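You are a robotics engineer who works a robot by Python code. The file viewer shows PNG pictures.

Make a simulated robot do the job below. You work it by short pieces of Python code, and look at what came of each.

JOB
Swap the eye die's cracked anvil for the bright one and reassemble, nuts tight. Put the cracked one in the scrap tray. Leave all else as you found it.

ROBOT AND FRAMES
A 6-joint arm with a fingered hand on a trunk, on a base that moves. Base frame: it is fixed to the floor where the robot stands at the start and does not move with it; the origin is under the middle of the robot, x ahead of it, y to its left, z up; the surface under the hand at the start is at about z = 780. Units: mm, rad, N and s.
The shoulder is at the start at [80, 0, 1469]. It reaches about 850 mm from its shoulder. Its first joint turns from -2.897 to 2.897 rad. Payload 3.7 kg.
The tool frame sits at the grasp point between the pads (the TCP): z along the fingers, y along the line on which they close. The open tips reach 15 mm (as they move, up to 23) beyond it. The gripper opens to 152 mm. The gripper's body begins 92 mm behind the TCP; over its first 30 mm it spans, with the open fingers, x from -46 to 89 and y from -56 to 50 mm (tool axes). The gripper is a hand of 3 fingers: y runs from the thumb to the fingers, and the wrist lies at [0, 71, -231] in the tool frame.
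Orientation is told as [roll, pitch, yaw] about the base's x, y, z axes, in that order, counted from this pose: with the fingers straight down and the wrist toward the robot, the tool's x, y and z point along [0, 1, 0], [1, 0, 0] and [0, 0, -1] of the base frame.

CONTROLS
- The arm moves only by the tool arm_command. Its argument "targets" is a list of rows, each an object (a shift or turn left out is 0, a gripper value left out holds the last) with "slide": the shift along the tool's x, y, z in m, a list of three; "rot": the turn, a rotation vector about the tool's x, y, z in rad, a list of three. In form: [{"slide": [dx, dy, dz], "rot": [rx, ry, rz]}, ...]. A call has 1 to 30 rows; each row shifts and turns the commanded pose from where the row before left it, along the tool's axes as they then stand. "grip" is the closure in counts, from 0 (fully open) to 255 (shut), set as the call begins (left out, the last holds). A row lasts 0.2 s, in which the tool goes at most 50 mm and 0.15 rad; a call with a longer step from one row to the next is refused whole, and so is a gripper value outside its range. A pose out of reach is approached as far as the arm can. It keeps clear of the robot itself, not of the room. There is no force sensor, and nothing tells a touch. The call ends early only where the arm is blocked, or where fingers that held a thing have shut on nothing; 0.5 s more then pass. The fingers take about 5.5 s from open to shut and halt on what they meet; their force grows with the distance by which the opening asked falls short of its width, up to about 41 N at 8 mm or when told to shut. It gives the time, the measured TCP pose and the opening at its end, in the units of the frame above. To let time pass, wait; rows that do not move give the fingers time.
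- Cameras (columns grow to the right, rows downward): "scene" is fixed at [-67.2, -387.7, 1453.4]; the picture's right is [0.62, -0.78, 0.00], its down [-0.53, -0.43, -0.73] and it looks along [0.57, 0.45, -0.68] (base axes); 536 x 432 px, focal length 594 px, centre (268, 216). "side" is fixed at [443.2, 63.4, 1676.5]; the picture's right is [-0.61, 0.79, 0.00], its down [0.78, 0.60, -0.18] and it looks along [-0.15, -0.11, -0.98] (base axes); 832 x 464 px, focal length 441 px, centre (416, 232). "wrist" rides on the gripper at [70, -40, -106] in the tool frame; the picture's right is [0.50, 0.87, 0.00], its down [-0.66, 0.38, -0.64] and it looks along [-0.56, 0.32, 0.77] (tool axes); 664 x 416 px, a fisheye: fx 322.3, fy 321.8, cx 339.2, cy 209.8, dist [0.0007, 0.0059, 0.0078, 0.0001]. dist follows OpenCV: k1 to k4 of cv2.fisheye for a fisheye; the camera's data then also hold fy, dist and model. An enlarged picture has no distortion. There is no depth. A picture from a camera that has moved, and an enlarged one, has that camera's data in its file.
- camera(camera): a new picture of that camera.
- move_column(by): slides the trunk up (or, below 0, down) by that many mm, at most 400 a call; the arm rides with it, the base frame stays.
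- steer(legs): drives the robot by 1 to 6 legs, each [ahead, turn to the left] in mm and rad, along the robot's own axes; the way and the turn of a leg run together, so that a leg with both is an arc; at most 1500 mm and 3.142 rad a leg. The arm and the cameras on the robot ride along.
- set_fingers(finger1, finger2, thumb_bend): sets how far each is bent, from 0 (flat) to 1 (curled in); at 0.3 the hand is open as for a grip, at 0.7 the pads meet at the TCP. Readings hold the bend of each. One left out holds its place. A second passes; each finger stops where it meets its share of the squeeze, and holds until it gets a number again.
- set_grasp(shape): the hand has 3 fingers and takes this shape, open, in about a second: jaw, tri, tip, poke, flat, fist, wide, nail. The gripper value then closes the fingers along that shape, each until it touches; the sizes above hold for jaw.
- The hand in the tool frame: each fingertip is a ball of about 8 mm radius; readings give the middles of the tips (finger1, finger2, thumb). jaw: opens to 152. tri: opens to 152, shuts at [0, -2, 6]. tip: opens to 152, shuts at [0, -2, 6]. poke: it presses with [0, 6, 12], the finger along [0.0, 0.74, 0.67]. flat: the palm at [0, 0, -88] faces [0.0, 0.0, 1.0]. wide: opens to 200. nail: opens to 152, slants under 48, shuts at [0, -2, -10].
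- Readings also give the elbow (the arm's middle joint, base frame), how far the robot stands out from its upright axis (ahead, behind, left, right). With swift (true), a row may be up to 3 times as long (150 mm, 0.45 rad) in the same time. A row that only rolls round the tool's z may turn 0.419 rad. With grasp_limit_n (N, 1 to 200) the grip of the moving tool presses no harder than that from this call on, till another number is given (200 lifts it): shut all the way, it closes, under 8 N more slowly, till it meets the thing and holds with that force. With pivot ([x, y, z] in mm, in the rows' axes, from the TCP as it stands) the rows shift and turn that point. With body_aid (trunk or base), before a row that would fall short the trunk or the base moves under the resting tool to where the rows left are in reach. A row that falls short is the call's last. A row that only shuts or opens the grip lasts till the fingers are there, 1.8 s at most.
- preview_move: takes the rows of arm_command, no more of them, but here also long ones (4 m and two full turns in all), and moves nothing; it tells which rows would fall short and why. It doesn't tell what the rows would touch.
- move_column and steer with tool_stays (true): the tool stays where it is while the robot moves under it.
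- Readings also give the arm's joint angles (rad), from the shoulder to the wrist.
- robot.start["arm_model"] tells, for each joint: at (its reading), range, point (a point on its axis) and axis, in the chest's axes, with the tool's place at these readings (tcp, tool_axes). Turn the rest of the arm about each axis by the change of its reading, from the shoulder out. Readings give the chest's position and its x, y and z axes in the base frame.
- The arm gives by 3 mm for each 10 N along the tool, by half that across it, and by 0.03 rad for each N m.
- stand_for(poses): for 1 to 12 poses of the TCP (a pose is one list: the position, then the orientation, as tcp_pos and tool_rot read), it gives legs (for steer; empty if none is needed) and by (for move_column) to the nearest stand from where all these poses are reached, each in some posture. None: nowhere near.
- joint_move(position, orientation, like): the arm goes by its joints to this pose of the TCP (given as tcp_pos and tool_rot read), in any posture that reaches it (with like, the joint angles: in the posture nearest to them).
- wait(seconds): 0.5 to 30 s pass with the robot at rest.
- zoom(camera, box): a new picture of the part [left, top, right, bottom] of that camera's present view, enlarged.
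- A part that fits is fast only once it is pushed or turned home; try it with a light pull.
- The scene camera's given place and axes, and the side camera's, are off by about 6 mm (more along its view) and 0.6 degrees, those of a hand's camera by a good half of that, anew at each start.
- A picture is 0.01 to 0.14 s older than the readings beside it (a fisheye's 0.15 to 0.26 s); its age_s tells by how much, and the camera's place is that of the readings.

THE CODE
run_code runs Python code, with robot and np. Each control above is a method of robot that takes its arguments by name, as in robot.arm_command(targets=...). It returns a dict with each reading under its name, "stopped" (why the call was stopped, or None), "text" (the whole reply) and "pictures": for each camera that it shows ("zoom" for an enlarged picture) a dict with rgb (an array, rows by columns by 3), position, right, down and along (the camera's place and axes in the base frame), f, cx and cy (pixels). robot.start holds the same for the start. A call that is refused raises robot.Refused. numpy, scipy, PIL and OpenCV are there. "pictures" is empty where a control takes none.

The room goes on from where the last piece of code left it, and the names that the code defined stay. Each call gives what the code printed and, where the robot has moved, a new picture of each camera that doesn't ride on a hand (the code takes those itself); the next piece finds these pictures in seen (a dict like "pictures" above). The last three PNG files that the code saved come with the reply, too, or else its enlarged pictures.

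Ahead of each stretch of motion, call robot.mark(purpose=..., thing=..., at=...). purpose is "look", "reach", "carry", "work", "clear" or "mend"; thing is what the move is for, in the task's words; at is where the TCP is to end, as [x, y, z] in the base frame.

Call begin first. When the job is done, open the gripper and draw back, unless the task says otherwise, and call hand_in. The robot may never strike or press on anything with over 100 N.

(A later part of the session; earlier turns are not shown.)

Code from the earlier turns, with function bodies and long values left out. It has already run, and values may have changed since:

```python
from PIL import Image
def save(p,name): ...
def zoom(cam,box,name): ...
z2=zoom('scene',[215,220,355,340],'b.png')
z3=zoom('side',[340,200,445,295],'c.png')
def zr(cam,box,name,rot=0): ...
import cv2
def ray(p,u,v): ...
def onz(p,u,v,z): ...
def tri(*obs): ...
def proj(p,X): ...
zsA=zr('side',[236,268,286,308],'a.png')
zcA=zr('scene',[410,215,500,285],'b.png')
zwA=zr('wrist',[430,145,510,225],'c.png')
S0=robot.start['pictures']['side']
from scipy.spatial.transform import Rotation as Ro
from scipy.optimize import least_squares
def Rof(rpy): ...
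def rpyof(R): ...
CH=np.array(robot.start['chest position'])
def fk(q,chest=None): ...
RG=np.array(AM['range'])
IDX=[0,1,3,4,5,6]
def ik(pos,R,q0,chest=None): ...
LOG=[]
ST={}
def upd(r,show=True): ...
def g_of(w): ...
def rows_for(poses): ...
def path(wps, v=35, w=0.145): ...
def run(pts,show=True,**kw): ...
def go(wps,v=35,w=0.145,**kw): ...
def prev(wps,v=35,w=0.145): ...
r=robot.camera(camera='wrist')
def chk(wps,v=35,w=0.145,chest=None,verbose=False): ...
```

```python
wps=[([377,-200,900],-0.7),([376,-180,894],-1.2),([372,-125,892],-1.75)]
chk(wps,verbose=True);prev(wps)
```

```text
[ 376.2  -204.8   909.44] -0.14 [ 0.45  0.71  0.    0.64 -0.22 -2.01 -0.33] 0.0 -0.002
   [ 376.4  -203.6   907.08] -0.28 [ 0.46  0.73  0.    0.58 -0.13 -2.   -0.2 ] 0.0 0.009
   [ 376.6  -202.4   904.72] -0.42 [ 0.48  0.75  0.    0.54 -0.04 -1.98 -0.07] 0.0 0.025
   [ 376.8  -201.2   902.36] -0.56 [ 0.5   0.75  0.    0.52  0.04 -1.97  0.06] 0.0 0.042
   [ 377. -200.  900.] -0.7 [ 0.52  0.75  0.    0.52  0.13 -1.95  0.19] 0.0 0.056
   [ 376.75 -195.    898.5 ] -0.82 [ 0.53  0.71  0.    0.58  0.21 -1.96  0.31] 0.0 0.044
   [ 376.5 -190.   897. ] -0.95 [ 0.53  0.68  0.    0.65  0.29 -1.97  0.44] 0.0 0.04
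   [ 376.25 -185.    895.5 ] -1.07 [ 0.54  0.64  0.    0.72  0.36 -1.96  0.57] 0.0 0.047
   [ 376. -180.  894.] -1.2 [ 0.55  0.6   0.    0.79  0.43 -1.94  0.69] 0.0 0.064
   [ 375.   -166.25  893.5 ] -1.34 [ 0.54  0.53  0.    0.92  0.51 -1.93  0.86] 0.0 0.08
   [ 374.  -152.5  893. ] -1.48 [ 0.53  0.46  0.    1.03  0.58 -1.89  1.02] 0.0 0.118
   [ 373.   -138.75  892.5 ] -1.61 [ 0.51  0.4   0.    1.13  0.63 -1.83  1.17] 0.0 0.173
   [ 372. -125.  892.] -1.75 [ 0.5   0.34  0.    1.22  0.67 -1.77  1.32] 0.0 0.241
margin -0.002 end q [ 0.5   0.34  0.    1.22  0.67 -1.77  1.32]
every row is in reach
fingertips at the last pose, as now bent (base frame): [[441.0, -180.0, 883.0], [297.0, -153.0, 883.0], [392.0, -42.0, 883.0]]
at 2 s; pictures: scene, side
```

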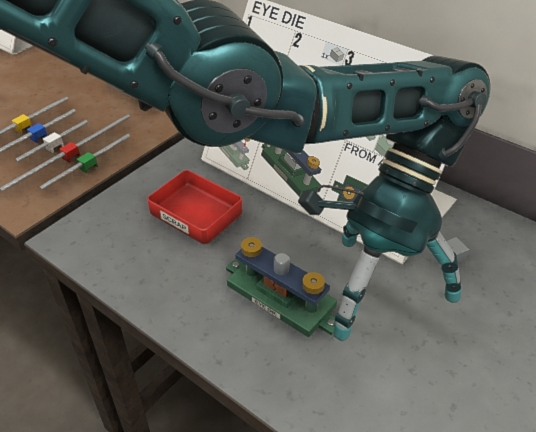

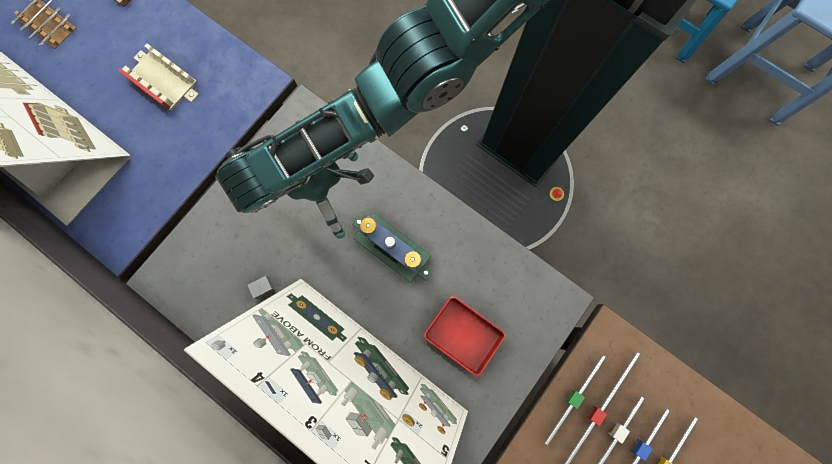

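```python
V={}
def wpic(key,name=None,box=None):
    if box is None: p=robot.camera(camera='wrist')['pictures']['wrist']
    else: p=robot.zoom(camera='wrist',box=[int(b) for b in box])['pictures']['zoom']
    p=dict(p);p['tp']=ST['p'].copy();p['trpy']=ST['rpy'].copy();p['cp']=ST['cp'].copy();p['cyaw']=ST['cy'];p['tips']=ST['r'].get('fingertips')
    V[key]=p
    if name: save(p,name)
    return p
r=go(wps,grip=g_of(48))
print(r['text'])
p=wpic('w1','a.png');print({a:b for a,b in p.items() if a!='rgb'})
```

```text
t 4.6 pos [ 377.4 -125.6  890.1] rpy [-0.005, 0.002, -1.751] cmd [ 372. -125.  892.] -1.75 w 47.2 stop None 
   tips [[28.0, 15.6, 6.1], [-29.3, 16.1, 6.8], [0.4, -33.0, 5.7]] q [0.497, 0.346, 0.0, 1.21, 0.672, -1.765, 1.318] chest [-75.3, 0.5, 1468.6]
clock: 4.6
tcp_pos: [377.4, -125.6, 890.1]
tool_rot: [-0.005, 0.002, -1.751]
grip_width: 47.2
shape: jaw
bend: [0.58, 0.58, 0.57]
fingertips: [[28.0, 15.6, 6.1], [-29.3, 16.1, 6.8], [0.4, -33.0, 5.7]]
joint angles: [0.497, 0.346, 0.0, 1.21, 0.672, -1.765, 1.318]
elbow: [137.4, -71.6, 1158.5]
joints allow a turn about the tool's z of: [1.571, -0.524]
trunk travel left (down, up): [-829.0, 11.0]
robot x, y, heading: [-76.9, -0.9, 0.003]
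stands out: [554.0, 268.0, 304.0, 304.0]
chest position: [-75.3, 0.5, 1468.6]
chest axes: [[1.0, 0.0, 0.0004], [0.0, 1.0, -0.0003], [-0.0004, 0.0003, 1.0]]
{'position': array([453.3, -98.1, 994.9]), 'right': array([ 0.34, -0.94, -0.  ]), 'down': array([-0.72, -0.26,  0.65]), 'along': array([-0.61, -0.22, -0.76]), 'f': 322.3, 'cx': 339.2, 'cy': 209.8, 'fy': 321.8, 'dist': array([0.  , 0.01, 0.01, 0.  ]), 'model': 'fisheye', 'age_s': 0.207, 'tp': array([ 377.4, -125.6,  890.1]), 'trpy': array([-0.01,  0.  , -1.75]), 'cp': array([ 372., -125.,  892.]), 'cyaw': -1.75, 'tips': [[28.0, 15.6, 6.1], [-29.3, 16.1, 6.8], [0.4, -33.0, 5.7]]}
at 5 s; pictures: scene, side, a.png
```

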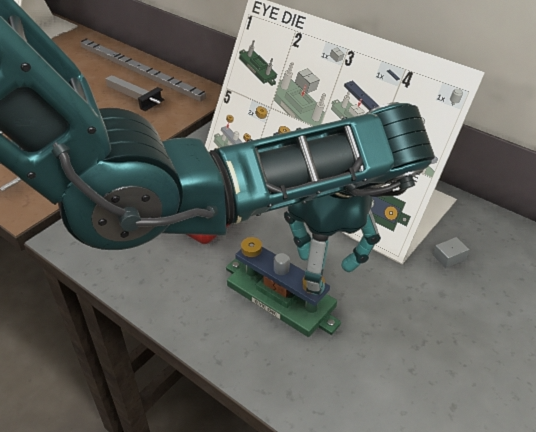

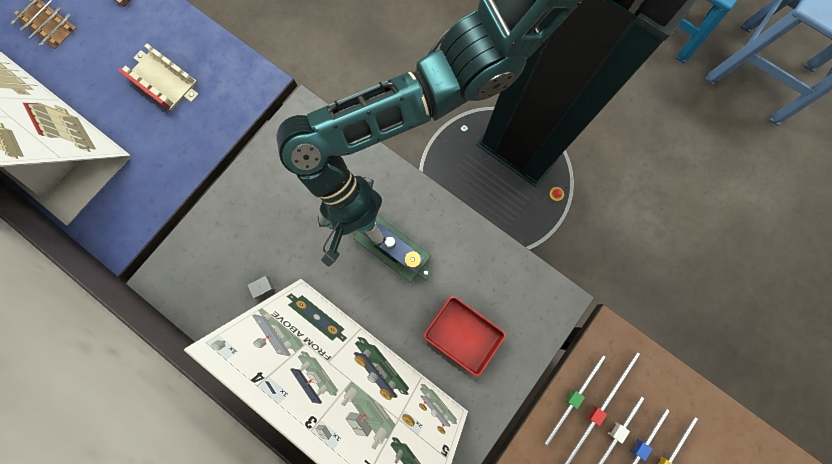

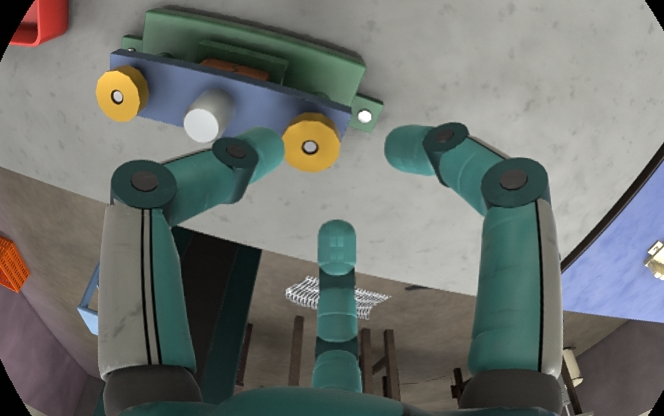

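```python
ST['cp']=ST['p'].copy()
def tool_ray(p,u,v):
    o,d=ray(p,u,v);R=Rof(p['trpy']);return R.T@(o-p['tp']),R.T@d
def on_finger(p,u,v,ang,off):
    o,d=tool_ray(p,u,v);e=np.array([np.cos(ang),np.sin(ang),0]);n=np.array([-e[1],e[0],0])
    if n@o<0:n=-n
    x=o+d*(off-n@o)/(n@d);return np.array([x@e,x[2]])
p=V['w1'];print(tool_ray(p,339.2,209.8))
for off in (9,11):
  print('thumb',[on_finger(p,*uv,-np.pi/2,off) for uv in [(236,149),(144,181)]],'f1',[on_finger(p,*uv,np.pi/6,off) for uv in [(449,132),(513,180)]])
wpic('w1a','a.png',[210,60,410,200])
wpic('w1b','b.png',[80,0,280,150])
wpic('w1c','c.png',[370,100,570,240])
```

```text
(array([  69.22,  -40.87, -105.07]), array([-0.56,  0.32,  0.77]))
thumb [array([ 45.33, -14.47]), array([ 63.68, -45.18])] f1 [array([49.28, -5.09]), array([ 57.95, -40.73])]
thumb [array([ 45.18, -17.48]), array([ 62.92, -47.17])] f1 [array([48.96, -8.36]), array([ 57.34, -42.84])]
at 5 s; pictures: a.png, b.png, c.png
```

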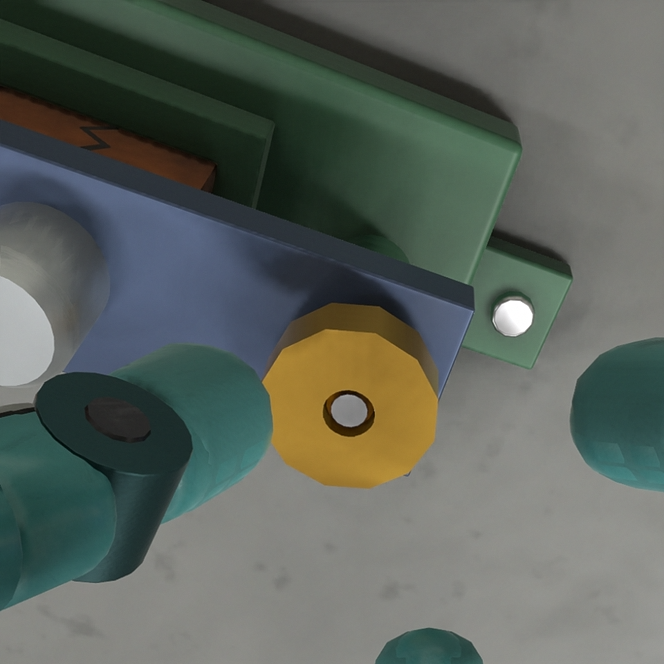

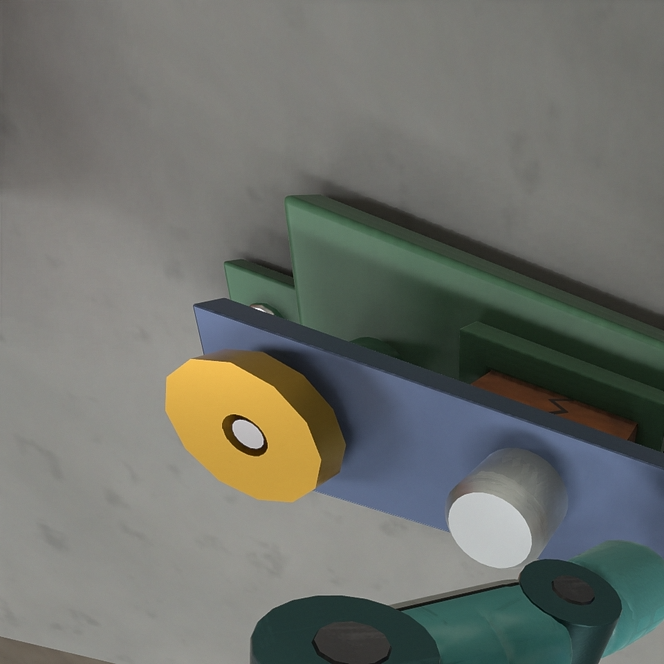

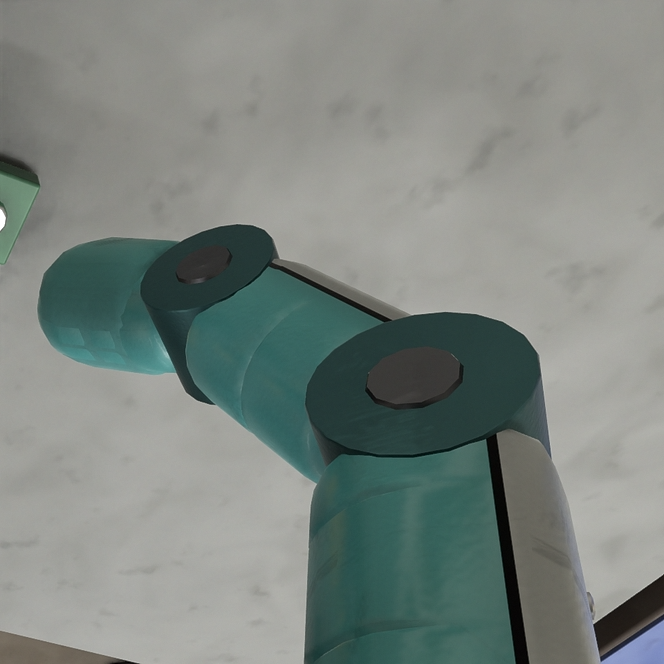

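```python
print('R',tri((V['w1a'],349,410),(z2,371,219)),tri((V['w1a'],349,410),(z3,297,124)))
print('L',tri((V['w1b'],248,434),(z2,148,90)),tri((V['w1b'],248,434),(z3,515,289)))
print('P',tri((V['w1b'],490,529),(z2,256,138)),tri((V['w1b'],490,529),(z3,403,202)))
print('boltR',tri((V['w1a'],513,317),(z2,433,367)),tri((V['w1a'],513,317),(z3,251,107)))
p=zr('scene',[205,5,345,125],'a.png')
p=zr('scene',[325,55,475,175],'b.png')
p=zr('scene',[270,205,390,305],'c.png')
```

```text
R (array([ 374.66, -111.84,  852.48]), [1.440024996276908, 1.4400249962768934]) (array([ 365.49, -113.15,  838.16]), [1.4185120875162383, 1.4185120875163295])
L (array([375.05,  -4.7 , 853.49]), [2.1481818526351106, 2.148181852635162]) (array([369.09,  -2.39, 851.1 ]), [4.3998766373434135, 4.39987663734339])
P (array([374.83, -57.65, 860.97]), [2.064581826731533, 2.064581826731647]) (array([368.16, -56.4 , 855.94]), [3.725409068279892, 3.7254090682798937])
boltR (array([ 374.88, -145.16,  789.76]), [1.0004965347100485, 1.0004965347100598]) (array([ 364.6 , -150.32,  764.4 ]), [0.31770200491867745, 0.3177020049186663])
at 5 s; pictures: a.png, b.png, c.png
```

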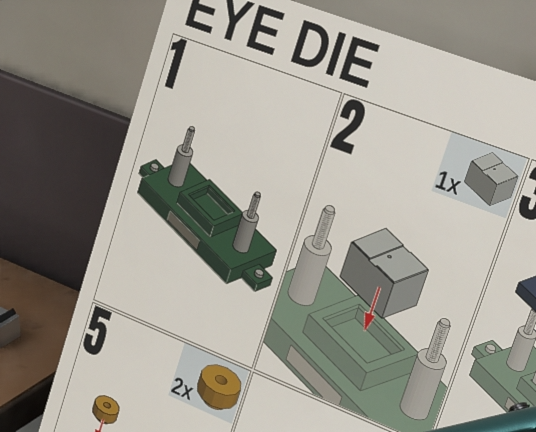

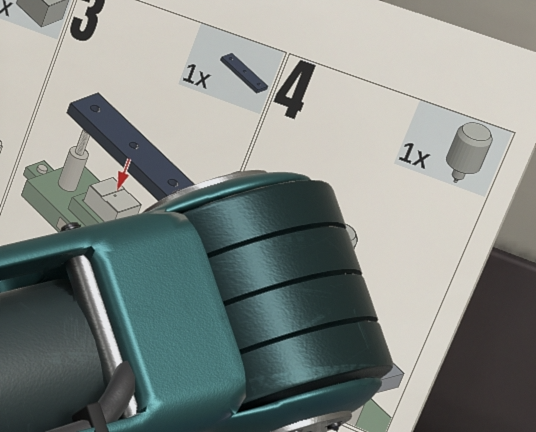

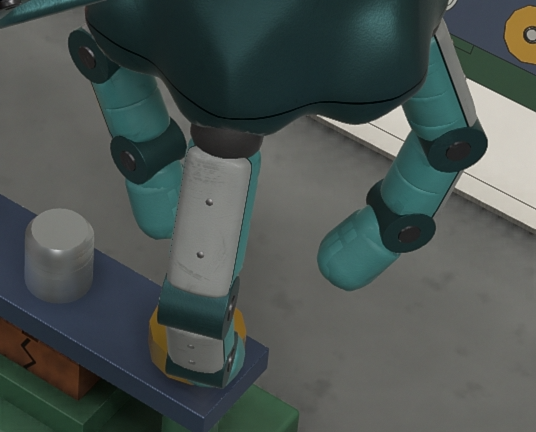

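```python
def wz(key,X,half,name=None):
    # enlarged wrist picture around world point X
    p=wpic('_tmp');u,v=proj(p,X)
    b=[max(0,u-half),max(0,v-half),min(664,u+half),min(416,v+half)]
    return wpic(key,name,b)
r=go([([375,-112,880],-3.12)],grip=g_of(41))
wpic('w2','a.png')
wz('w2a',[375,-112,845],85,'b.png')
wz('w2b',[375,-35,850],70,'c.png')
```

```text
t 7.0 pos [ 375.4 -110.1  879.7] rpy [-0.001, 0.005, -3.123] cmd [ 375. -112.  880.] -3.12 w 40.1 stop None 
   tips [[24.8, 14.5, 6.3], [-25.1, 13.2, 6.2], [0.1, -28.1, 5.8]] q [0.36, 0.058, 0.0, 1.569, 0.291, -0.979, 2.681] chest [-74.8, 0.2, 1468.5]
at 7 s; pictures: scene, side, a.png, b.png, c.png
```

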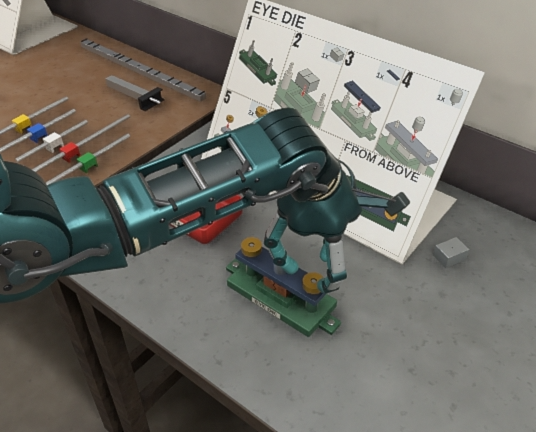

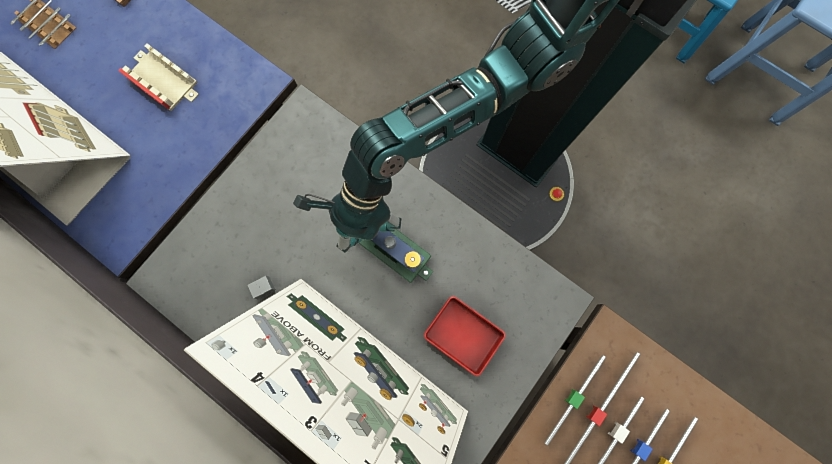

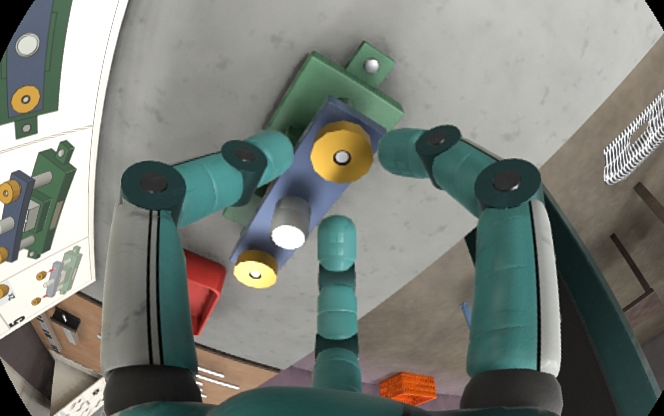

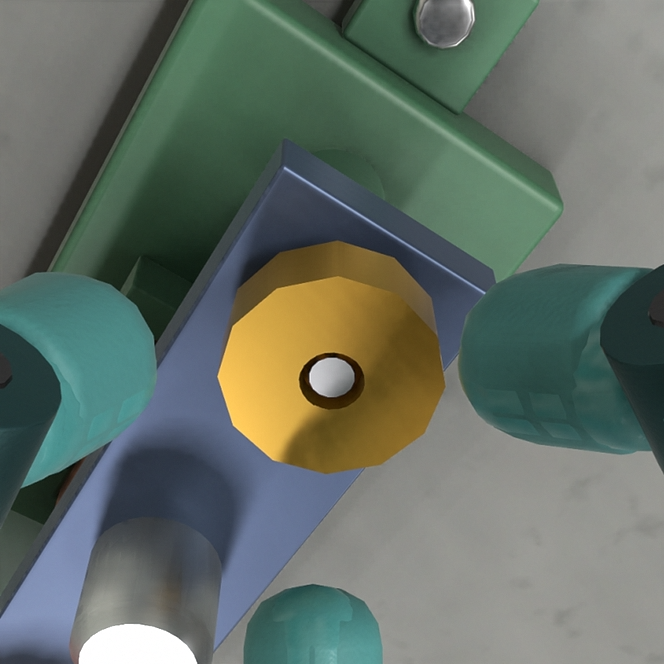

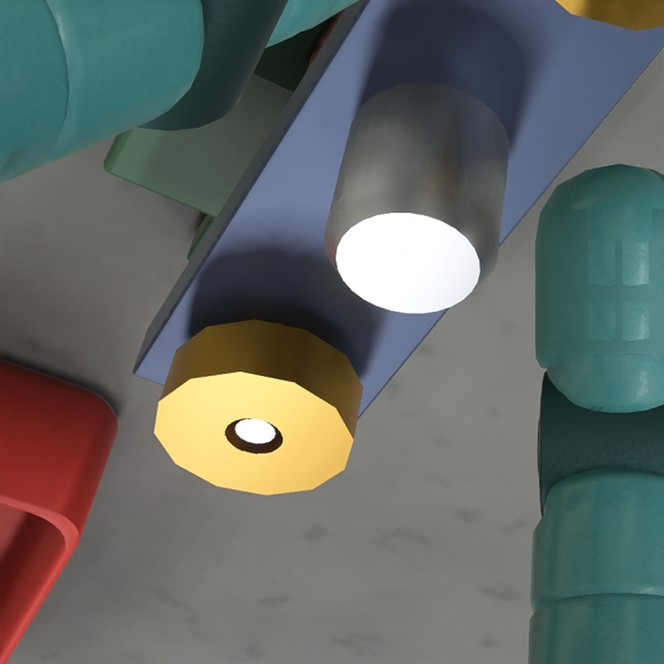

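```python
OBS={
'studR':[('w',V['w1a'],349,410),('w',V['w2a'],332,377),('c',z2,371,219),('s',z3,297,124)],
'studL':[('w',V['w1b'],248,434),('w',V['w2b'],255,431),('c',z2,148,90),('s',z3,515,289)],
'punch':[('w',V['w1b'],490,529),('w',V['w2b'],408,263),('c',z2,256,138),('s',z3,403,202)],
'boltR':[('w',V['w1a'],513,317),('w',V['w2a'],445,21),('c',z2,433,367),('s',z3,251,107)],
'plFR':[('w',V['w1a'],473,309),('w',V['w2a'],283,167),('c',z2,430,237),('s',z3,243,143)],
'plFRb':[('w',V['w1a'],473,287),('w',V['w2a'],284,139),('c',z2,429,254)],
'plFL':[('w',V['w1b'],193,305),('w',V['w2b'],135,373),('s',z3,519,354)],
'plNL':[('c',z2,90,123),('s',z3,574,283)],
'plNR':[('c',z2,378,294),('s',z3,297,74),('w',V['w1a'],409,476)],
'baFR':[('w',V['w1a'],521,150),('c',z2,455,288),('s',z3,223,188)],
'baNR':[('w',V['w2a'],562,208),('c',z2,355,400),('s',z3,325,61)],
'baFL':[('w',V['w1b'],286,200),('w',V['w2b'],105,167),('s',z3,505,404)],
'pkFR':[('w',V['w1a'],273,122),('s',z3,324,229)],
'ah':[('s',zsA,400,220.5),('c',zcA,252.5,201.5),('w',zwA,341,393)],
'at1':[('s',zsA,541,244),('c',zcA,153,188),('w',zwA,411,219)],
'at2':[('s',zsA,471,90),('c',zcA,229,265),('w',zwA,159,346)],
'at3':[('s',zsA,259,198),('c',zcA,352,213),('w',zwA,283,552)],
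'at4':[('s',zsA,328,351),('c',zcA,277,139),('w',zwA,520,446)],
'ab2':[('s',zsA,517,104),('c',zcA,212,324),('w',zwA,111,238)],
'ab1':[('s',zsA,583,251),('c',zcA,137,247),('w',zwA,344,118)],
}
def adj(p,x):
    q=dict(p);B=np.array([p['right'],p['down'],p['along']],float).T
    q['position']=np.array(p['position'])+B@x[:3]
    B2=B@Ro.from_rotvec(x[3:]).as_matrix()
    q['right'],q['down'],q['along']=B2.T
    return q
def bundle(OBS):
    names=list(OBS);vk=[]
    for n in names:
        for c,p,u,v in OBS[n]:
            k=tuple(np.round(p['position'],0))
            if c=='w' and k not in vk: vk.append(k)
    X0=np.array([tri(*[(p,u,v) for c,p,u,v in OBS[n]])[0] for n in names])
    nv=len(vk)
    def f(x):
        cal={'w':x[0:6],'c':x[6:12],'s':x[12:18]};pv=x[18:18+6*nv].reshape(-1,6);X=x[18+6*nv:].reshape(-1,3);r=[]
        for i,n in enumerate(names):
            for c,p,u,v in OBS[n]:
                a=cal[c]+(pv[vk.index(tuple(np.round(p['position'],0)))] if c=='w' else 0)
                r+=list((proj(adj(p,a),X[i])-[u,v])/1.5)
        r+=list(cal['w']/np.array([2,2,2,.004,.004,.004]))+list(cal['c']/np.array([4,4,7,.007,.007,.007]))+list(cal['s']/np.array([4,4,7,.007,.007,.007]))
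        r+=list((pv/np.array([.4,.4,.4,.002,.002,.002])).ravel())
        return np.array(r)
    s=least_squares(f,np.r_[np.zeros(18+6*nv),X0.ravel()],x_scale='jac',loss='soft_l1')
    x=s.x;cal={'w':x[0:6],'c':x[6:12],'s':x[12:18]}
    P={n:x[18+6*nv+3*i:21+6*nv+3*i] for i,n in enumerate(names)}
    cov=np.linalg.inv(s.jac.T@s.jac);sd=np.sqrt(np.diag(cov))
    print('cost',s.cost,'sd first pt',sd[18+6*nv:21+6*nv])
    for k in cal: print(k,cal[k][:3],cal[k][3:]*1000)
    print(x[18:18+6*nv].reshape(-1,6)*[1,1,1,1000,1000,1000])
    return cal,P
CAL,P=bundle(OBS)
for n in P: print(n,P[n])
print(tri((V['w1a'],349,410),(V['w2a'],332,377)))
for k in ('w1','w2'): print(tool_ray(V[k],339.2,209.8))
```

```text
cost 35.1247048782283 sd first pt [0.68 0.59 3.43]
w [0.5  2.29 1.47] [-2.36  2.2   1.18]
c [-1.17  0.27  0.87] [ 2.51 -1.74 -8.06]
s [ 0.03  5.44 -2.44] [ 0.73 -5.78  3.97]
[[  0.01  -0.17   0.26   0.79  -1.02   1.37]
 [  0.01   0.26  -0.27  -1.69   9.35 -25.92]
 [ -0.     0.     0.05   0.05  -0.59   1.4 ]]
studR [ 373.25 -112.05  855.73]
studL [373.2   -5.1  855.03]
punch [373.18 -58.33 863.76]
boltR [ 373.77 -144.72  795.42]
plFR [ 390.75 -127.46  841.8 ]
plFRb [ 390.97 -127.65  832.62]
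plFL [390.62  10.49 840.81]
plNL [355.51  10.24 840.78]
plNR [ 356.19 -127.89  842.36]
baFR [ 407.31 -132.17  800.03]
baNR [ 340.23 -132.11  798.66]
baFL [407.26  14.75 797.13]
pkFR [396.83 -86.52 803.02]
ah [ 595.25 -213.88  808.14]
at1 [ 583.54 -192.34  808.5 ]
at2 [ 571.27 -219.2   808.52]
at3 [ 606.97 -235.24  808.8 ]
at4 [ 619.08 -208.61  809.09]
ab2 [ 571.63 -218.96  785.73]
ab1 [ 583.47 -192.21  786.6 ]
(array([ 373.78, -111.09,  850.01]), [1.0746803065116979, 1.0746803065117199])
(array([  69.22,  -40.87, -105.07]), array([-0.56,  0.32,  0.77]))
(array([  69.95,  -40.43, -105.07]), array([-0.56,  0.32,  0.77]))
at 7 s; pictures: none, as the robot has not moved
```

```python
np.set_printoptions(precision=3,suppress=True)
for k in ('w1','w1a','w1b','w2','w2a','w2b'):
    p=V[k];print(k,p['position'],p['right'],p['down'],p['along'],p['f'],p['cx'],p['cy'],p['age_s'])
for n,z in (('studR',853),('studL',853),('punch',861),('plFR',839),('plFL',839),('baFL',796),('boltR',792)):
    print(n,[(c,onz(p,u,v,z)[:2].round(1).tolist()) for c,p,u,v in OBS[n]])
print('fisheye w1',onz(V['w1'],310,147,853),onz(V['w1'],117.5,97,853),'w2',onz(V['w2'],341.5,157,853),onz(V['w2'],255.5,273,853))
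wz('w2a2',[375,-112,845],85,'b.png')
```

```text
w1 [453.3 -98.1 994.9] [ 0.338 -0.941 -0.004] [-0.718 -0.26   0.646] [-0.609 -0.215 -0.763] 322.3 339.2 209.8 0.207
w1a [453.3 -98.1 994.9] [ 0.338 -0.941 -0.004] [-0.718 -0.26   0.646] [-0.609 -0.215 -0.763] 947.9 435.2 599.0 0.207
w1b [453.3 -98.1 994.9] [ 0.338 -0.941 -0.004] [-0.718 -0.26   0.646] [-0.609 -0.215 -0.763] 618.5 780.2 707.1 0.207
w2 [ 416.6 -179.4  984.9] [-0.857 -0.516 -0.005] [-0.399  0.655  0.641] [-0.328  0.551 -0.767] 322.3 339.2 209.8 0.224
w2a [ 416.6 -179.4  984.9] [-0.857 -0.516 -0.005] [-0.399  0.655  0.641] [-0.328  0.551 -0.767] 1144.2 320.4 565.7 0.224
w2b [ 416.6 -179.4  984.9] [-0.857 -0.516 -0.005] [-0.399  0.655  0.641] [-0.328  0.551 -0.767] 1387.7 629.1 142.1 0.224
studR [('w', [374.3, -110.5]), ('w', [375.7, -113.2]), ('c', [374.7, -113.5]), ('s', [366.5, -111.4])]
studL [('w', [374.2, -1.8]), ('w', [379.1, -6.9]), ('c', [374.5, -6.9]), ('s', [365.5, -4.5])]
punch [('w', [374.1, -55.5]), ('w', [377.2, -58.9]), ('c', [374.5, -60.0]), ('s', [366.1, -58.4])]
plFR [('w', [392.3, -126.2]), ('w', [393.0, -129.3]), ('c', [391.5, -129.5]), ('s', [384.2, -126.4])]
plFL [('w', [392.1, 13.9]), ('w', [396.9, 7.6]), ('s', [383.3, 11.1])]
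baFL [('w', [408.5, 17.6]), ('w', [413.8, 10.6]), ('s', [399.7, 16.4])]
boltR [('w', [375.3, -143.8]), ('w', [375.1, -146.4]), ('c', [373.9, -146.8]), ('s', [367.0, -144.2])]
fisheye w1 [ 374.034 -110.391  853.   ] [373.772  -1.519 853.   ] w2 [ 376.183 -113.062  853.   ] [379.621  -8.315 853.   ]
at 7 s; pictures: b.png
```

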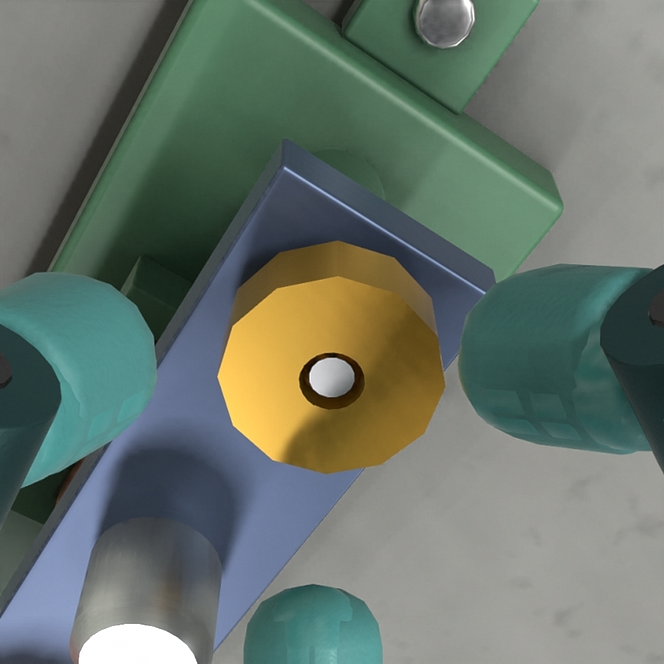

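```python
def bundle(OBS,wm=(3,.012),pvs=(.5,.003),extra=None,verbose=True):
    names=list(OBS);vk=[]
    for n in names:
        for c,p,u,v in OBS[n]:
            k=tuple(np.round(p['position'],0))
            if c=='w' and k not in vk: vk.append(k)
    X0=np.array([tri(*[(p,u,v) for c,p,u,v in OBS[n]])[0] for n in names])
    nv=len(vk)
    def f(x,pr=False):
        cal={'w':x[0:6],'c':x[6:12],'s':x[12:18]};pv=x[18:18+6*nv].reshape(-1,6);X=x[18+6*nv:].reshape(-1,3);r=[]
        for i,n in enumerate(names):
            for c,p,u,v in OBS[n]:
                a=cal[c]+(pv[vk.index(tuple(np.round(p['position'],0)))] if c=='w' else 0)
                e=(proj(adj(p,a),X[i])-[u,v])
                if pr and np.abs(e).max()>2: print('   res',n,c,u,v,e)
                r+=list(e/1.2)
        r+=list(cal['w']/np.repeat(wm,3))+list(cal['c']/np.array([4,4,7,.007,.007,.007]))+list(cal['s']/np.array([4,4,7,.007,.007,.007]))
        r+=list((pv/np.repeat(pvs,3)).ravel())
        if extra: r+=list(extra(cal,dict(zip(names,X))))
        return np.array(r)
    s=least_squares(f,np.r_[np.zeros(18+6*nv),X0.ravel()],x_scale='jac')
    x=s.x;cal={'w':x[0:6],'c':x[6:12],'s':x[12:18]}
    P={n:x[18+6*nv+3*i:21+6*nv+3*i] for i,n in enumerate(names)}
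    cov=np.linalg.inv(s.jac.T@s.jac);sd=np.sqrt(np.diag(cov))
    f(x,True)
    print('cost',s.cost,'sd first pt',sd[18+6*nv:21+6*nv])
    for k in cal: print(k,cal[k][:3],cal[k][3:]*1000)
    print(x[18:18+6*nv].reshape(-1,6)*[1,1,1,1000,1000,1000])
    return cal,P
np.set_printoptions(precision=2,suppress=True)
CAL,P=bundle(OBS)
for n in P: print(n,P[n])
p=wpic('w2t','a.png',[235,105,440,285])
R=Rof(p['trpy'])
for t in p['tips']:
    X=p['tp']+R@np.array(t);print(t,proj(p,X),8*p['f']/((X-p['position'])@p['along']))
```

```text
res baFR s 223 188 [ 0.   -2.01]
   res baFL w 286 200 [ 0.18 -2.51]
   res pkFR s 324 229 [0.19 2.24]
   res ab2 s 517 104 [-2.34 -1.05]
cost 58.536971289302286 sd first pt [0.58 0.57 3.2 ]
w [-0.28  2.46  1.19] [-4.64  7.5  -5.08]
c [-1.64  0.88  0.42] [ 3.64 -1.75 -7.1 ]
s [ 1.05  7.74 -3.07] [ 3.72 -6.28  4.32]
[[  0.15  -0.13   0.27   0.88  -5.8    8.16]
 [ -0.08   0.34  -0.34  -3.1    9.86 -14.13]
 [ -0.08  -0.14   0.11   1.94  -3.59   5.65]]
studR [ 372.84 -111.65  856.29]
studL [372.85  -4.79 855.59]
punch [372.86 -57.93 864.32]
boltR [ 372.99 -144.44  796.02]
plFR [ 390.24 -127.12  842.19]
plFRb [ 390.41 -127.31  833.  ]
plFL [390.19  10.83 841.2 ]
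plNL [355.07  10.6  841.41]
plNR [ 355.67 -127.54  842.84]
baFR [ 406.81 -131.79  800.57]
baNR [ 339.41 -131.87  799.7 ]
baFL [406.48  14.92 797.59]
pkFR [396.24 -86.24 803.47]
ah [ 594.67 -213.65  808.6 ]
at1 [ 582.92 -192.12  808.95]
at2 [ 570.66 -218.98  809.05]
at3 [ 606.4  -234.97  809.29]
at4 [ 618.46 -208.33  809.57]
ab2 [ 570.9  -218.67  786.4 ]
ab1 [ 582.81 -192.    787.13]
[24.8, 14.5, 6.3] [527.87 226.12] 60.66691155540715
[-25.1, 13.2, 6.2] [331.5  457.72] 50.013210750621965
[0.1, -28.1, 5.8] [153.99 228.58] 60.81287365225736
at 7 s; pictures: a.png
```

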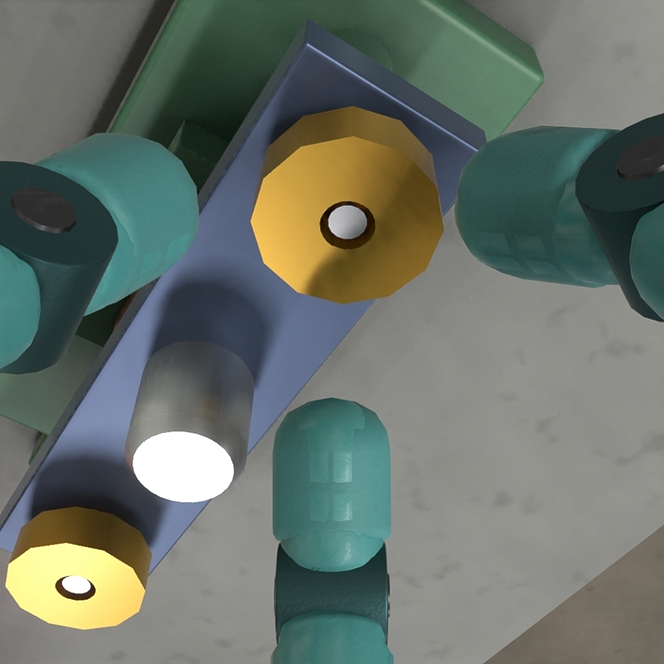

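```python
upd(robot.wait(seconds=0.5))
wpic('w2','a.png')
wz('w2a',[375,-112,845],85,'b.png')
wz('w2b',[375,-35,850],70,'c.png')
for k in ('w2a','w2b'):
    p=V[k];print(k,p['position'],p['right'],p['down'],p['along'],p['f'],p['cx'],p['cy'],p['age_s'])
```

```text
t 7.5 pos [ 375.5 -110.4  879.8] rpy [0.002, 0.006, -3.118] cmd [ 375. -112.  880.] -3.12 w 40.4 stop None 
   tips [[24.8, 14.5, 6.3], [-25.1, 13.2, 6.2], [0.1, -28.1, 5.8]] q [0.36, 0.058, 0.0, 1.571, 0.293, -0.979, 2.677] chest [-74.6, 0.5, 1467.7]
w2a [ 417.  -179.   983.6] [-0.85 -0.52 -0.01] [-0.4   0.66  0.64] [-0.33  0.55 -0.77] 1147.7 316.2 558.2 0.2
w2b [ 417.  -179.   983.6] [-0.85 -0.52 -0.01] [-0.4   0.66  0.64] [-0.33  0.55 -0.77] 1386.4 629.2 132.7 0.2
at 8 s; pictures: scene, side, a.png, b.png, c.png
```

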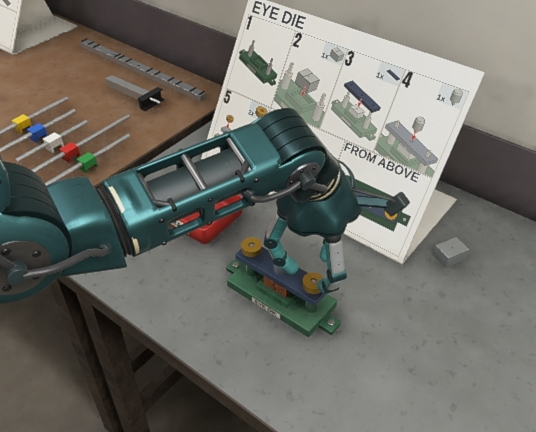

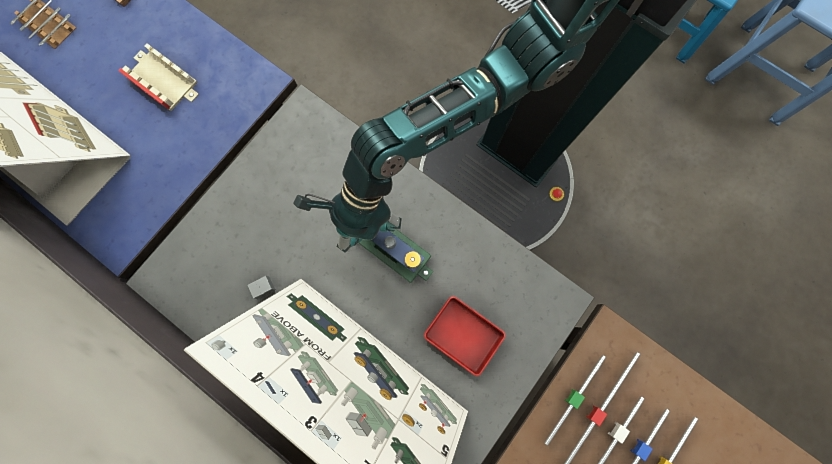

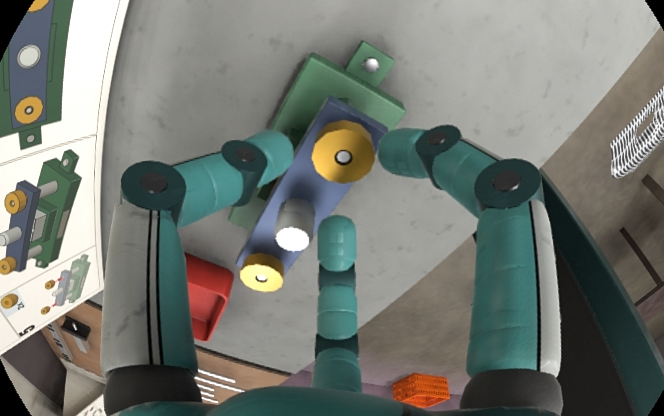

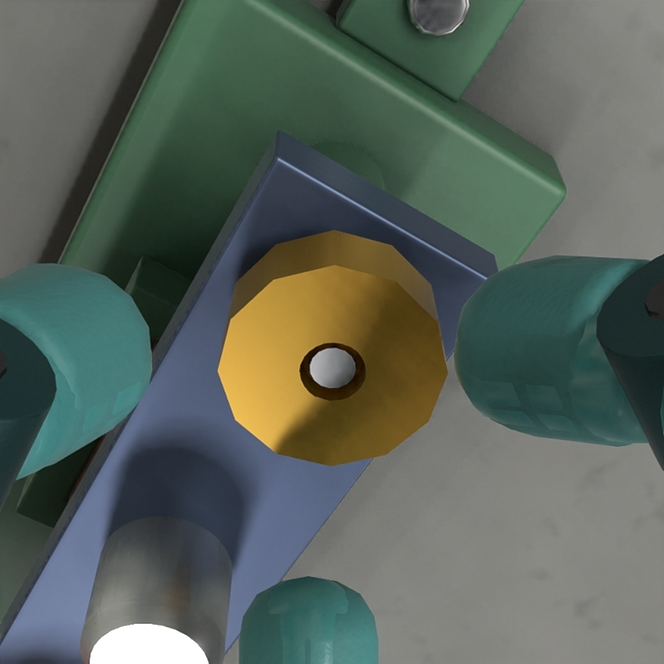

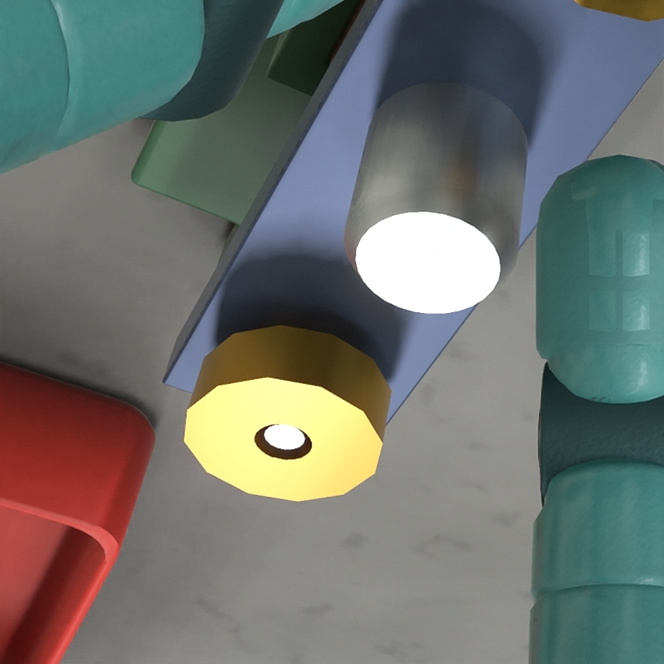

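```python
def rep(n,key,u,v):
    OBS[n]=[o for o in OBS[n] if not(o[0]=='w' and abs(o[1]['position'][1]+179.4)<1)]+[('w',V[key],u,v)]
rep('studR','w2a',333,368);rep('studL','w2b',284,436.5);rep('punch','w2b',428,262);rep('boltR','w2a',439,8)
rep('plFR','w2a',277,158);rep('plFRb','w2a',279,130);rep('plFL','w2b',165,382);rep('baNR','w2a',565,193);rep('baFL','w2b',133,180)
def extra(cal,P):
    r=[(P['studR'][2]-P['studL'][2])/.2,(P['plFR'][2]-P['plNR'][2])/.3,(P['plFL'][2]-P['plNL'][2])/.3,(P['plFR'][2]-P['plFL'][2])/.3]
    r.append((P['ab1'][2]+P['ab2'][2]-2*780)/2/4)
    return r
CAL,P=bundle(OBS,wm=(2.5,.006),pvs=(.5,.002),extra=extra)
for n in P: print(n,P[n])
```

```text
res pkFR s 324 229 [0.17 2.34]
   res ab2 s 517 104 [-2.05 -1.09]
cost 33.93414291007199 sd first pt [0.52 0.5  2.19]
w [2.28 1.55 2.35] [-0.66 -6.26  1.65]
c [ 0.82  1.45 -1.42] [ 2.46 -3.84 -5.16]
s [-0.05  5.33 -3.99] [ 0.51 -5.48  2.07]
[[-0.15 -0.49  0.91  1.37  1.71 -4.07]
 [ 0.06  0.61 -0.96 -1.77 -2.64  2.82]
 [ 0.18 -0.06  0.14  0.32  0.23  1.43]]
studR [ 373.52 -112.44  853.55]
studL [372.94  -5.17 853.49]
punch [373.21 -58.63 861.91]
boltR [ 373.88 -145.02  792.47]
plFR [ 391.13 -127.84  839.4 ]
plFRb [ 391.26 -128.05  830.09]
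plFL [390.31  10.71 839.17]
plNL [355.29  10.35 839.15]
plNR [ 356.12 -128.38  839.58]
baFR [ 407.51 -132.34  797.23]
baNR [ 340.01 -132.55  796.22]
baFL [406.6   15.37 795.3 ]
pkFR [396.91 -86.6  800.75]
ah [ 596.6  -214.62  804.48]
at1 [ 584.77 -192.84  805.05]
at2 [ 572.49 -219.92  804.92]
at3 [ 608.38 -236.18  805.01]
at4 [ 620.5  -209.36  805.41]
ab2 [ 572.73 -219.65  781.95]
ab1 [ 584.69 -192.76  782.89]
at 8 s; pictures: none, as the robot has not moved
```

```python
def W(key): return adj(V[key],CAL['w'])
p=W('w2a')
vs=[(335,265),(387,278),(429,315),(448,367),(434,417),(393,454),(332,466),(273,451),(232,412),(218,364),(239,312),(281,277)]
print('stud',onz(p,333,368,853.5))
for z in (853.5,854,854.5,855):
    A=np.array([onz(p,u,v,z) for u,v in vs]);c=A.mean(0);print(z,c,np.linalg.norm(A-c,axis=1).mean())
print('angles',np.degrees(np.arctan2(*(A-c)[:,1::-1].T)))
def zat(p,u,v,xy):
    o,d=ray(p,u,v);t=(np.array(xy[:2])-o[:2])@d[:2]/(d[:2]@d[:2]);return o+t*d
a=onz(p,335,265,854.3);print('nut bottom',zat(p,334,229,a))
print('hole',np.linalg.norm(onz(p,300,371,854.3)-onz(p,366,371,854.3)),'stud top',np.linalg.norm(onz(p,310,368,853.5)-onz(p,356,368,853.5)))
p=W('w2b');print('punch top dia',np.linalg.norm(onz(p,356,258,862)-onz(p,500,266,862)),'body',np.linalg.norm(onz(p,345,232,859)-onz(p,518,240,859)))
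p=W('w2')
for off in (9,10):
  print('thumb',[on_finger(p,*uv,-np.pi/2,off) for uv in [(244,152),(154,183)]],'f1',[on_finger(p,*uv,np.pi/6,off) for uv in [(441,135),(507,181)]])
print('thumb disc extents',[on_finger(p,*uv,-np.pi/2,9.5) for uv in [(221,152),(266,163),(240,140),(250,171)]])
q=zr('scene',[255,215,365,315],'a.png')
```

```text
stud [ 373.78 -113.3   853.5 ]
853.5 [ 373.73 -113.32  853.5 ] 14.766303477624897
854 [ 373.88 -113.57  854.  ] 14.709189526885034
854.5 [ 374.03 -113.82  854.5 ] 14.652075576145174
855 [ 374.19 -114.07  855.  ] 14.594961625405318
angles [ -59.27  -86.03 -116.25 -148.13 -177.78  152.66  120.78   88.95   57.67
   28.94   -2.87  -31.85]
nut bottom [ 381.29 -125.85  844.  ]
hole 8.465868402767768 stud top 5.925827752023345
punch top dia 17.69115249989866 body 21.427921297654706
thumb [array([ 39.57, -13.33]), array([ 57.84, -42.86])] f1 [array([46.15, -7.76]), array([ 55.87, -41.29])]
thumb [array([ 39.53, -14.83]), array([ 57.49, -43.86])] f1 [array([46.06, -9.41]), array([ 55.6 , -42.35])]
thumb disc extents [array([ 46.13, -19.26]), array([ 31.47, -14.74]), array([42.63, -8.38]), array([ 35.32, -22.29])]
at 8 s; pictures: a.png
```

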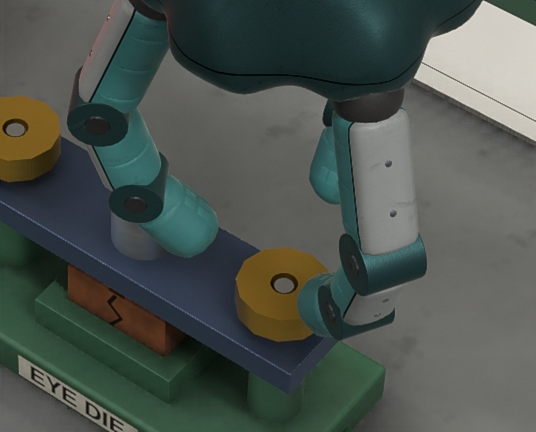

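```python
def circ(c,r,z,n=48,ph=0): return np.array([[c[0]+r*np.cos(a),c[1]+r*np.sin(a),z] for a in ph+np.arange(n+1)*2*np.pi/n])
def overlay(p,lines,name,s=2,col=(255,0,255)):
    im=cv2.resize(p['rgb'],None,fx=s,fy=s,interpolation=cv2.INTER_CUBIC).copy()
    for L in lines:
        uv=np.array([proj(p,X) for X in L])*s
        cv2.polylines(im,[np.round(uv*16).astype(np.int32)],False,col,1,cv2.LINE_AA,4)
    Image.fromarray(im).save(name)
L=[]
for c in (P['studR'],P['studL']):
    L+=[circ(c,14.75,854.3,12),circ(c,14.75,844,12)]
L.append(np.array([P[k] for k in ('plFR','plFL','plNL','plNR','plFR')]))
L+=[circ(P['punch'],10.7,839.3),circ(P['punch'],8.8,862)]
overlay(adj(z2,CAL['c']),L,'a.png')
q=zr('scene',[255,115,325,175],'b.png')
q=zr('side',[395,405,425,435],'c.png',215)
```

```text
at 8 s; pictures: a.png, b.png, c.png
```

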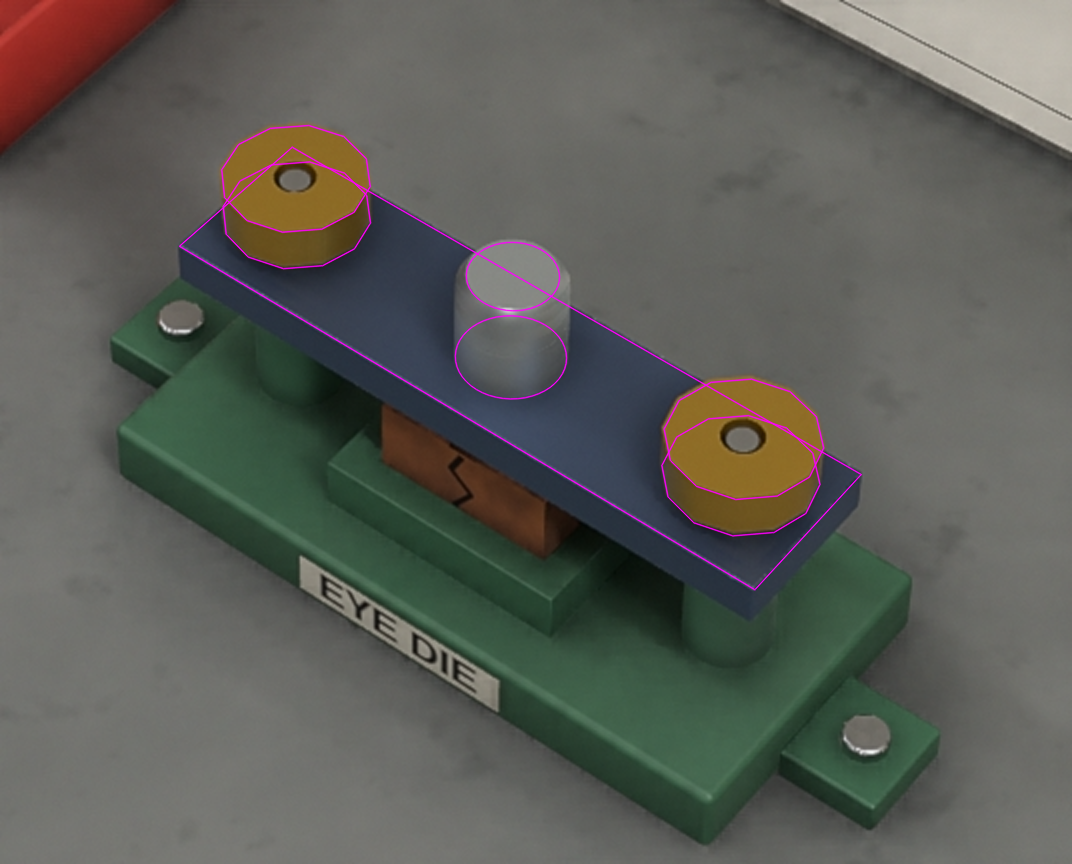

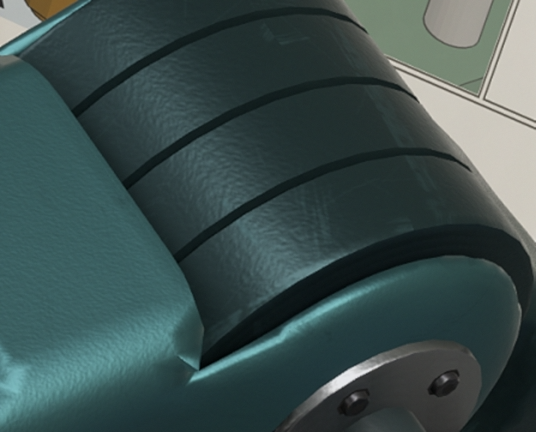

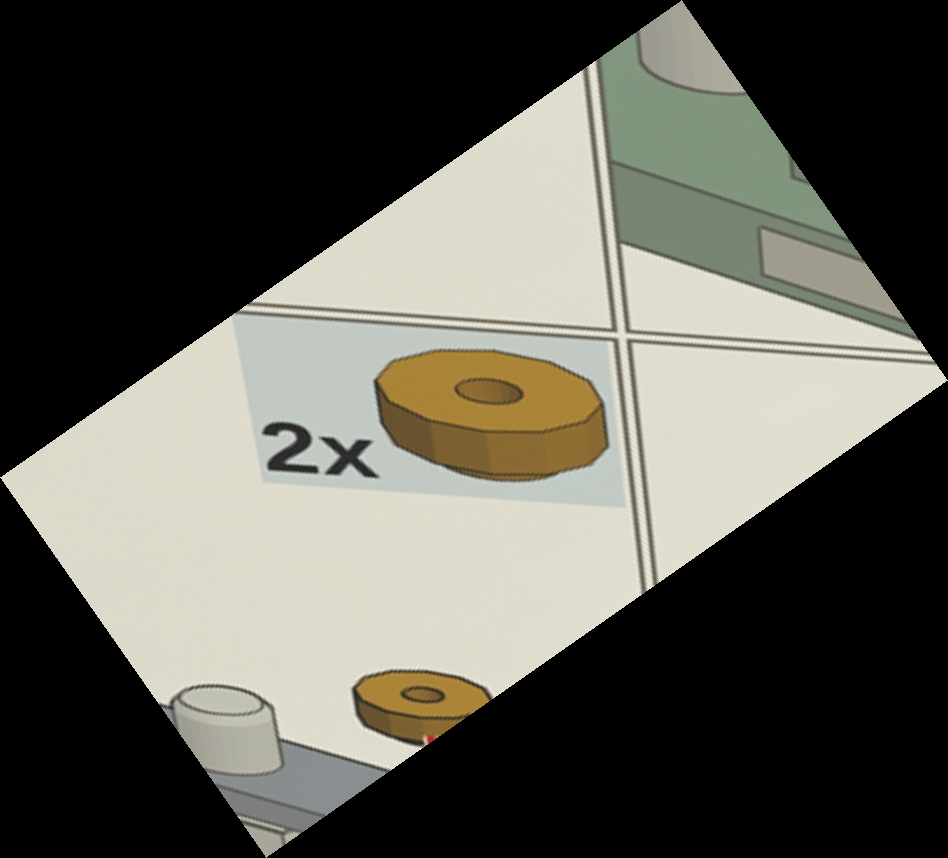

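```python
MP=np.array([70,-40.4,-105.6]);MB=np.array([[0.5,0.8660,0],[-0.6634,0.3830,-0.6428],[-0.5567,0.3214,0.7660]]).T
def T(p,pos=None,R=None):
    # wrist picture with the camera placed from a given tool pose (default: measured)
    if isinstance(p,str): p=V[p]
    pos=p['tp'] if pos is None else np.array(pos,float);R=Rof(p['trpy']) if R is None else R
    q=dict(p);q['position']=pos+R@MP;q['right'],q['down'],q['along']=(R@MB).T
    return adj(q,CAL['w'])
def hold(n): return [(ST['cp'].copy(),ST['cy'])]*n
def gos(wps,v=35,w=0.145,n=2,**kw):
    pts=path(wps,v,w);return run(pts+[pts[-1]]*n,**kw)
def grip(wd,**kw): return run(hold(1),grip=g_of(wd),**kw)
print(onz(T('w2a'),333,368,853.5))
SR=np.array([373.6,-112.6]);SL=np.array([373.0,-5.4])
ST['cp']=ST['cp']+np.array([0.3,1.0,-0.2])
robot.mark(purpose='reach',thing='right nut of the eye die',at=[373.6,-112.6,857])
gos([([373.5,-113,872],-3.12,8),([373.5,-113,857],-3.12,8)])
wpic('w3','a.png');wz('w3a',[*SR,850],100,'b.png')
```

```text
[ 372.85 -112.74  853.5 ]
t 8.8 pos [ 373.2 -112.9  855.7] rpy [-0.006, -0.001, -3.121] cmd [ 373.5 -113.   857. ] -3.12 w 40.4 stop None 
   tips [[24.8, 14.5, 6.3], [-25.1, 13.2, 6.2], [0.1, -28.1, 5.8]] q [0.372, 0.066, 0.0, 1.473, 0.323, -0.906, 2.634] chest [-74.6, 0.4, 1467.7]
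at 9 s; pictures: scene, side, a.png, b.png
```

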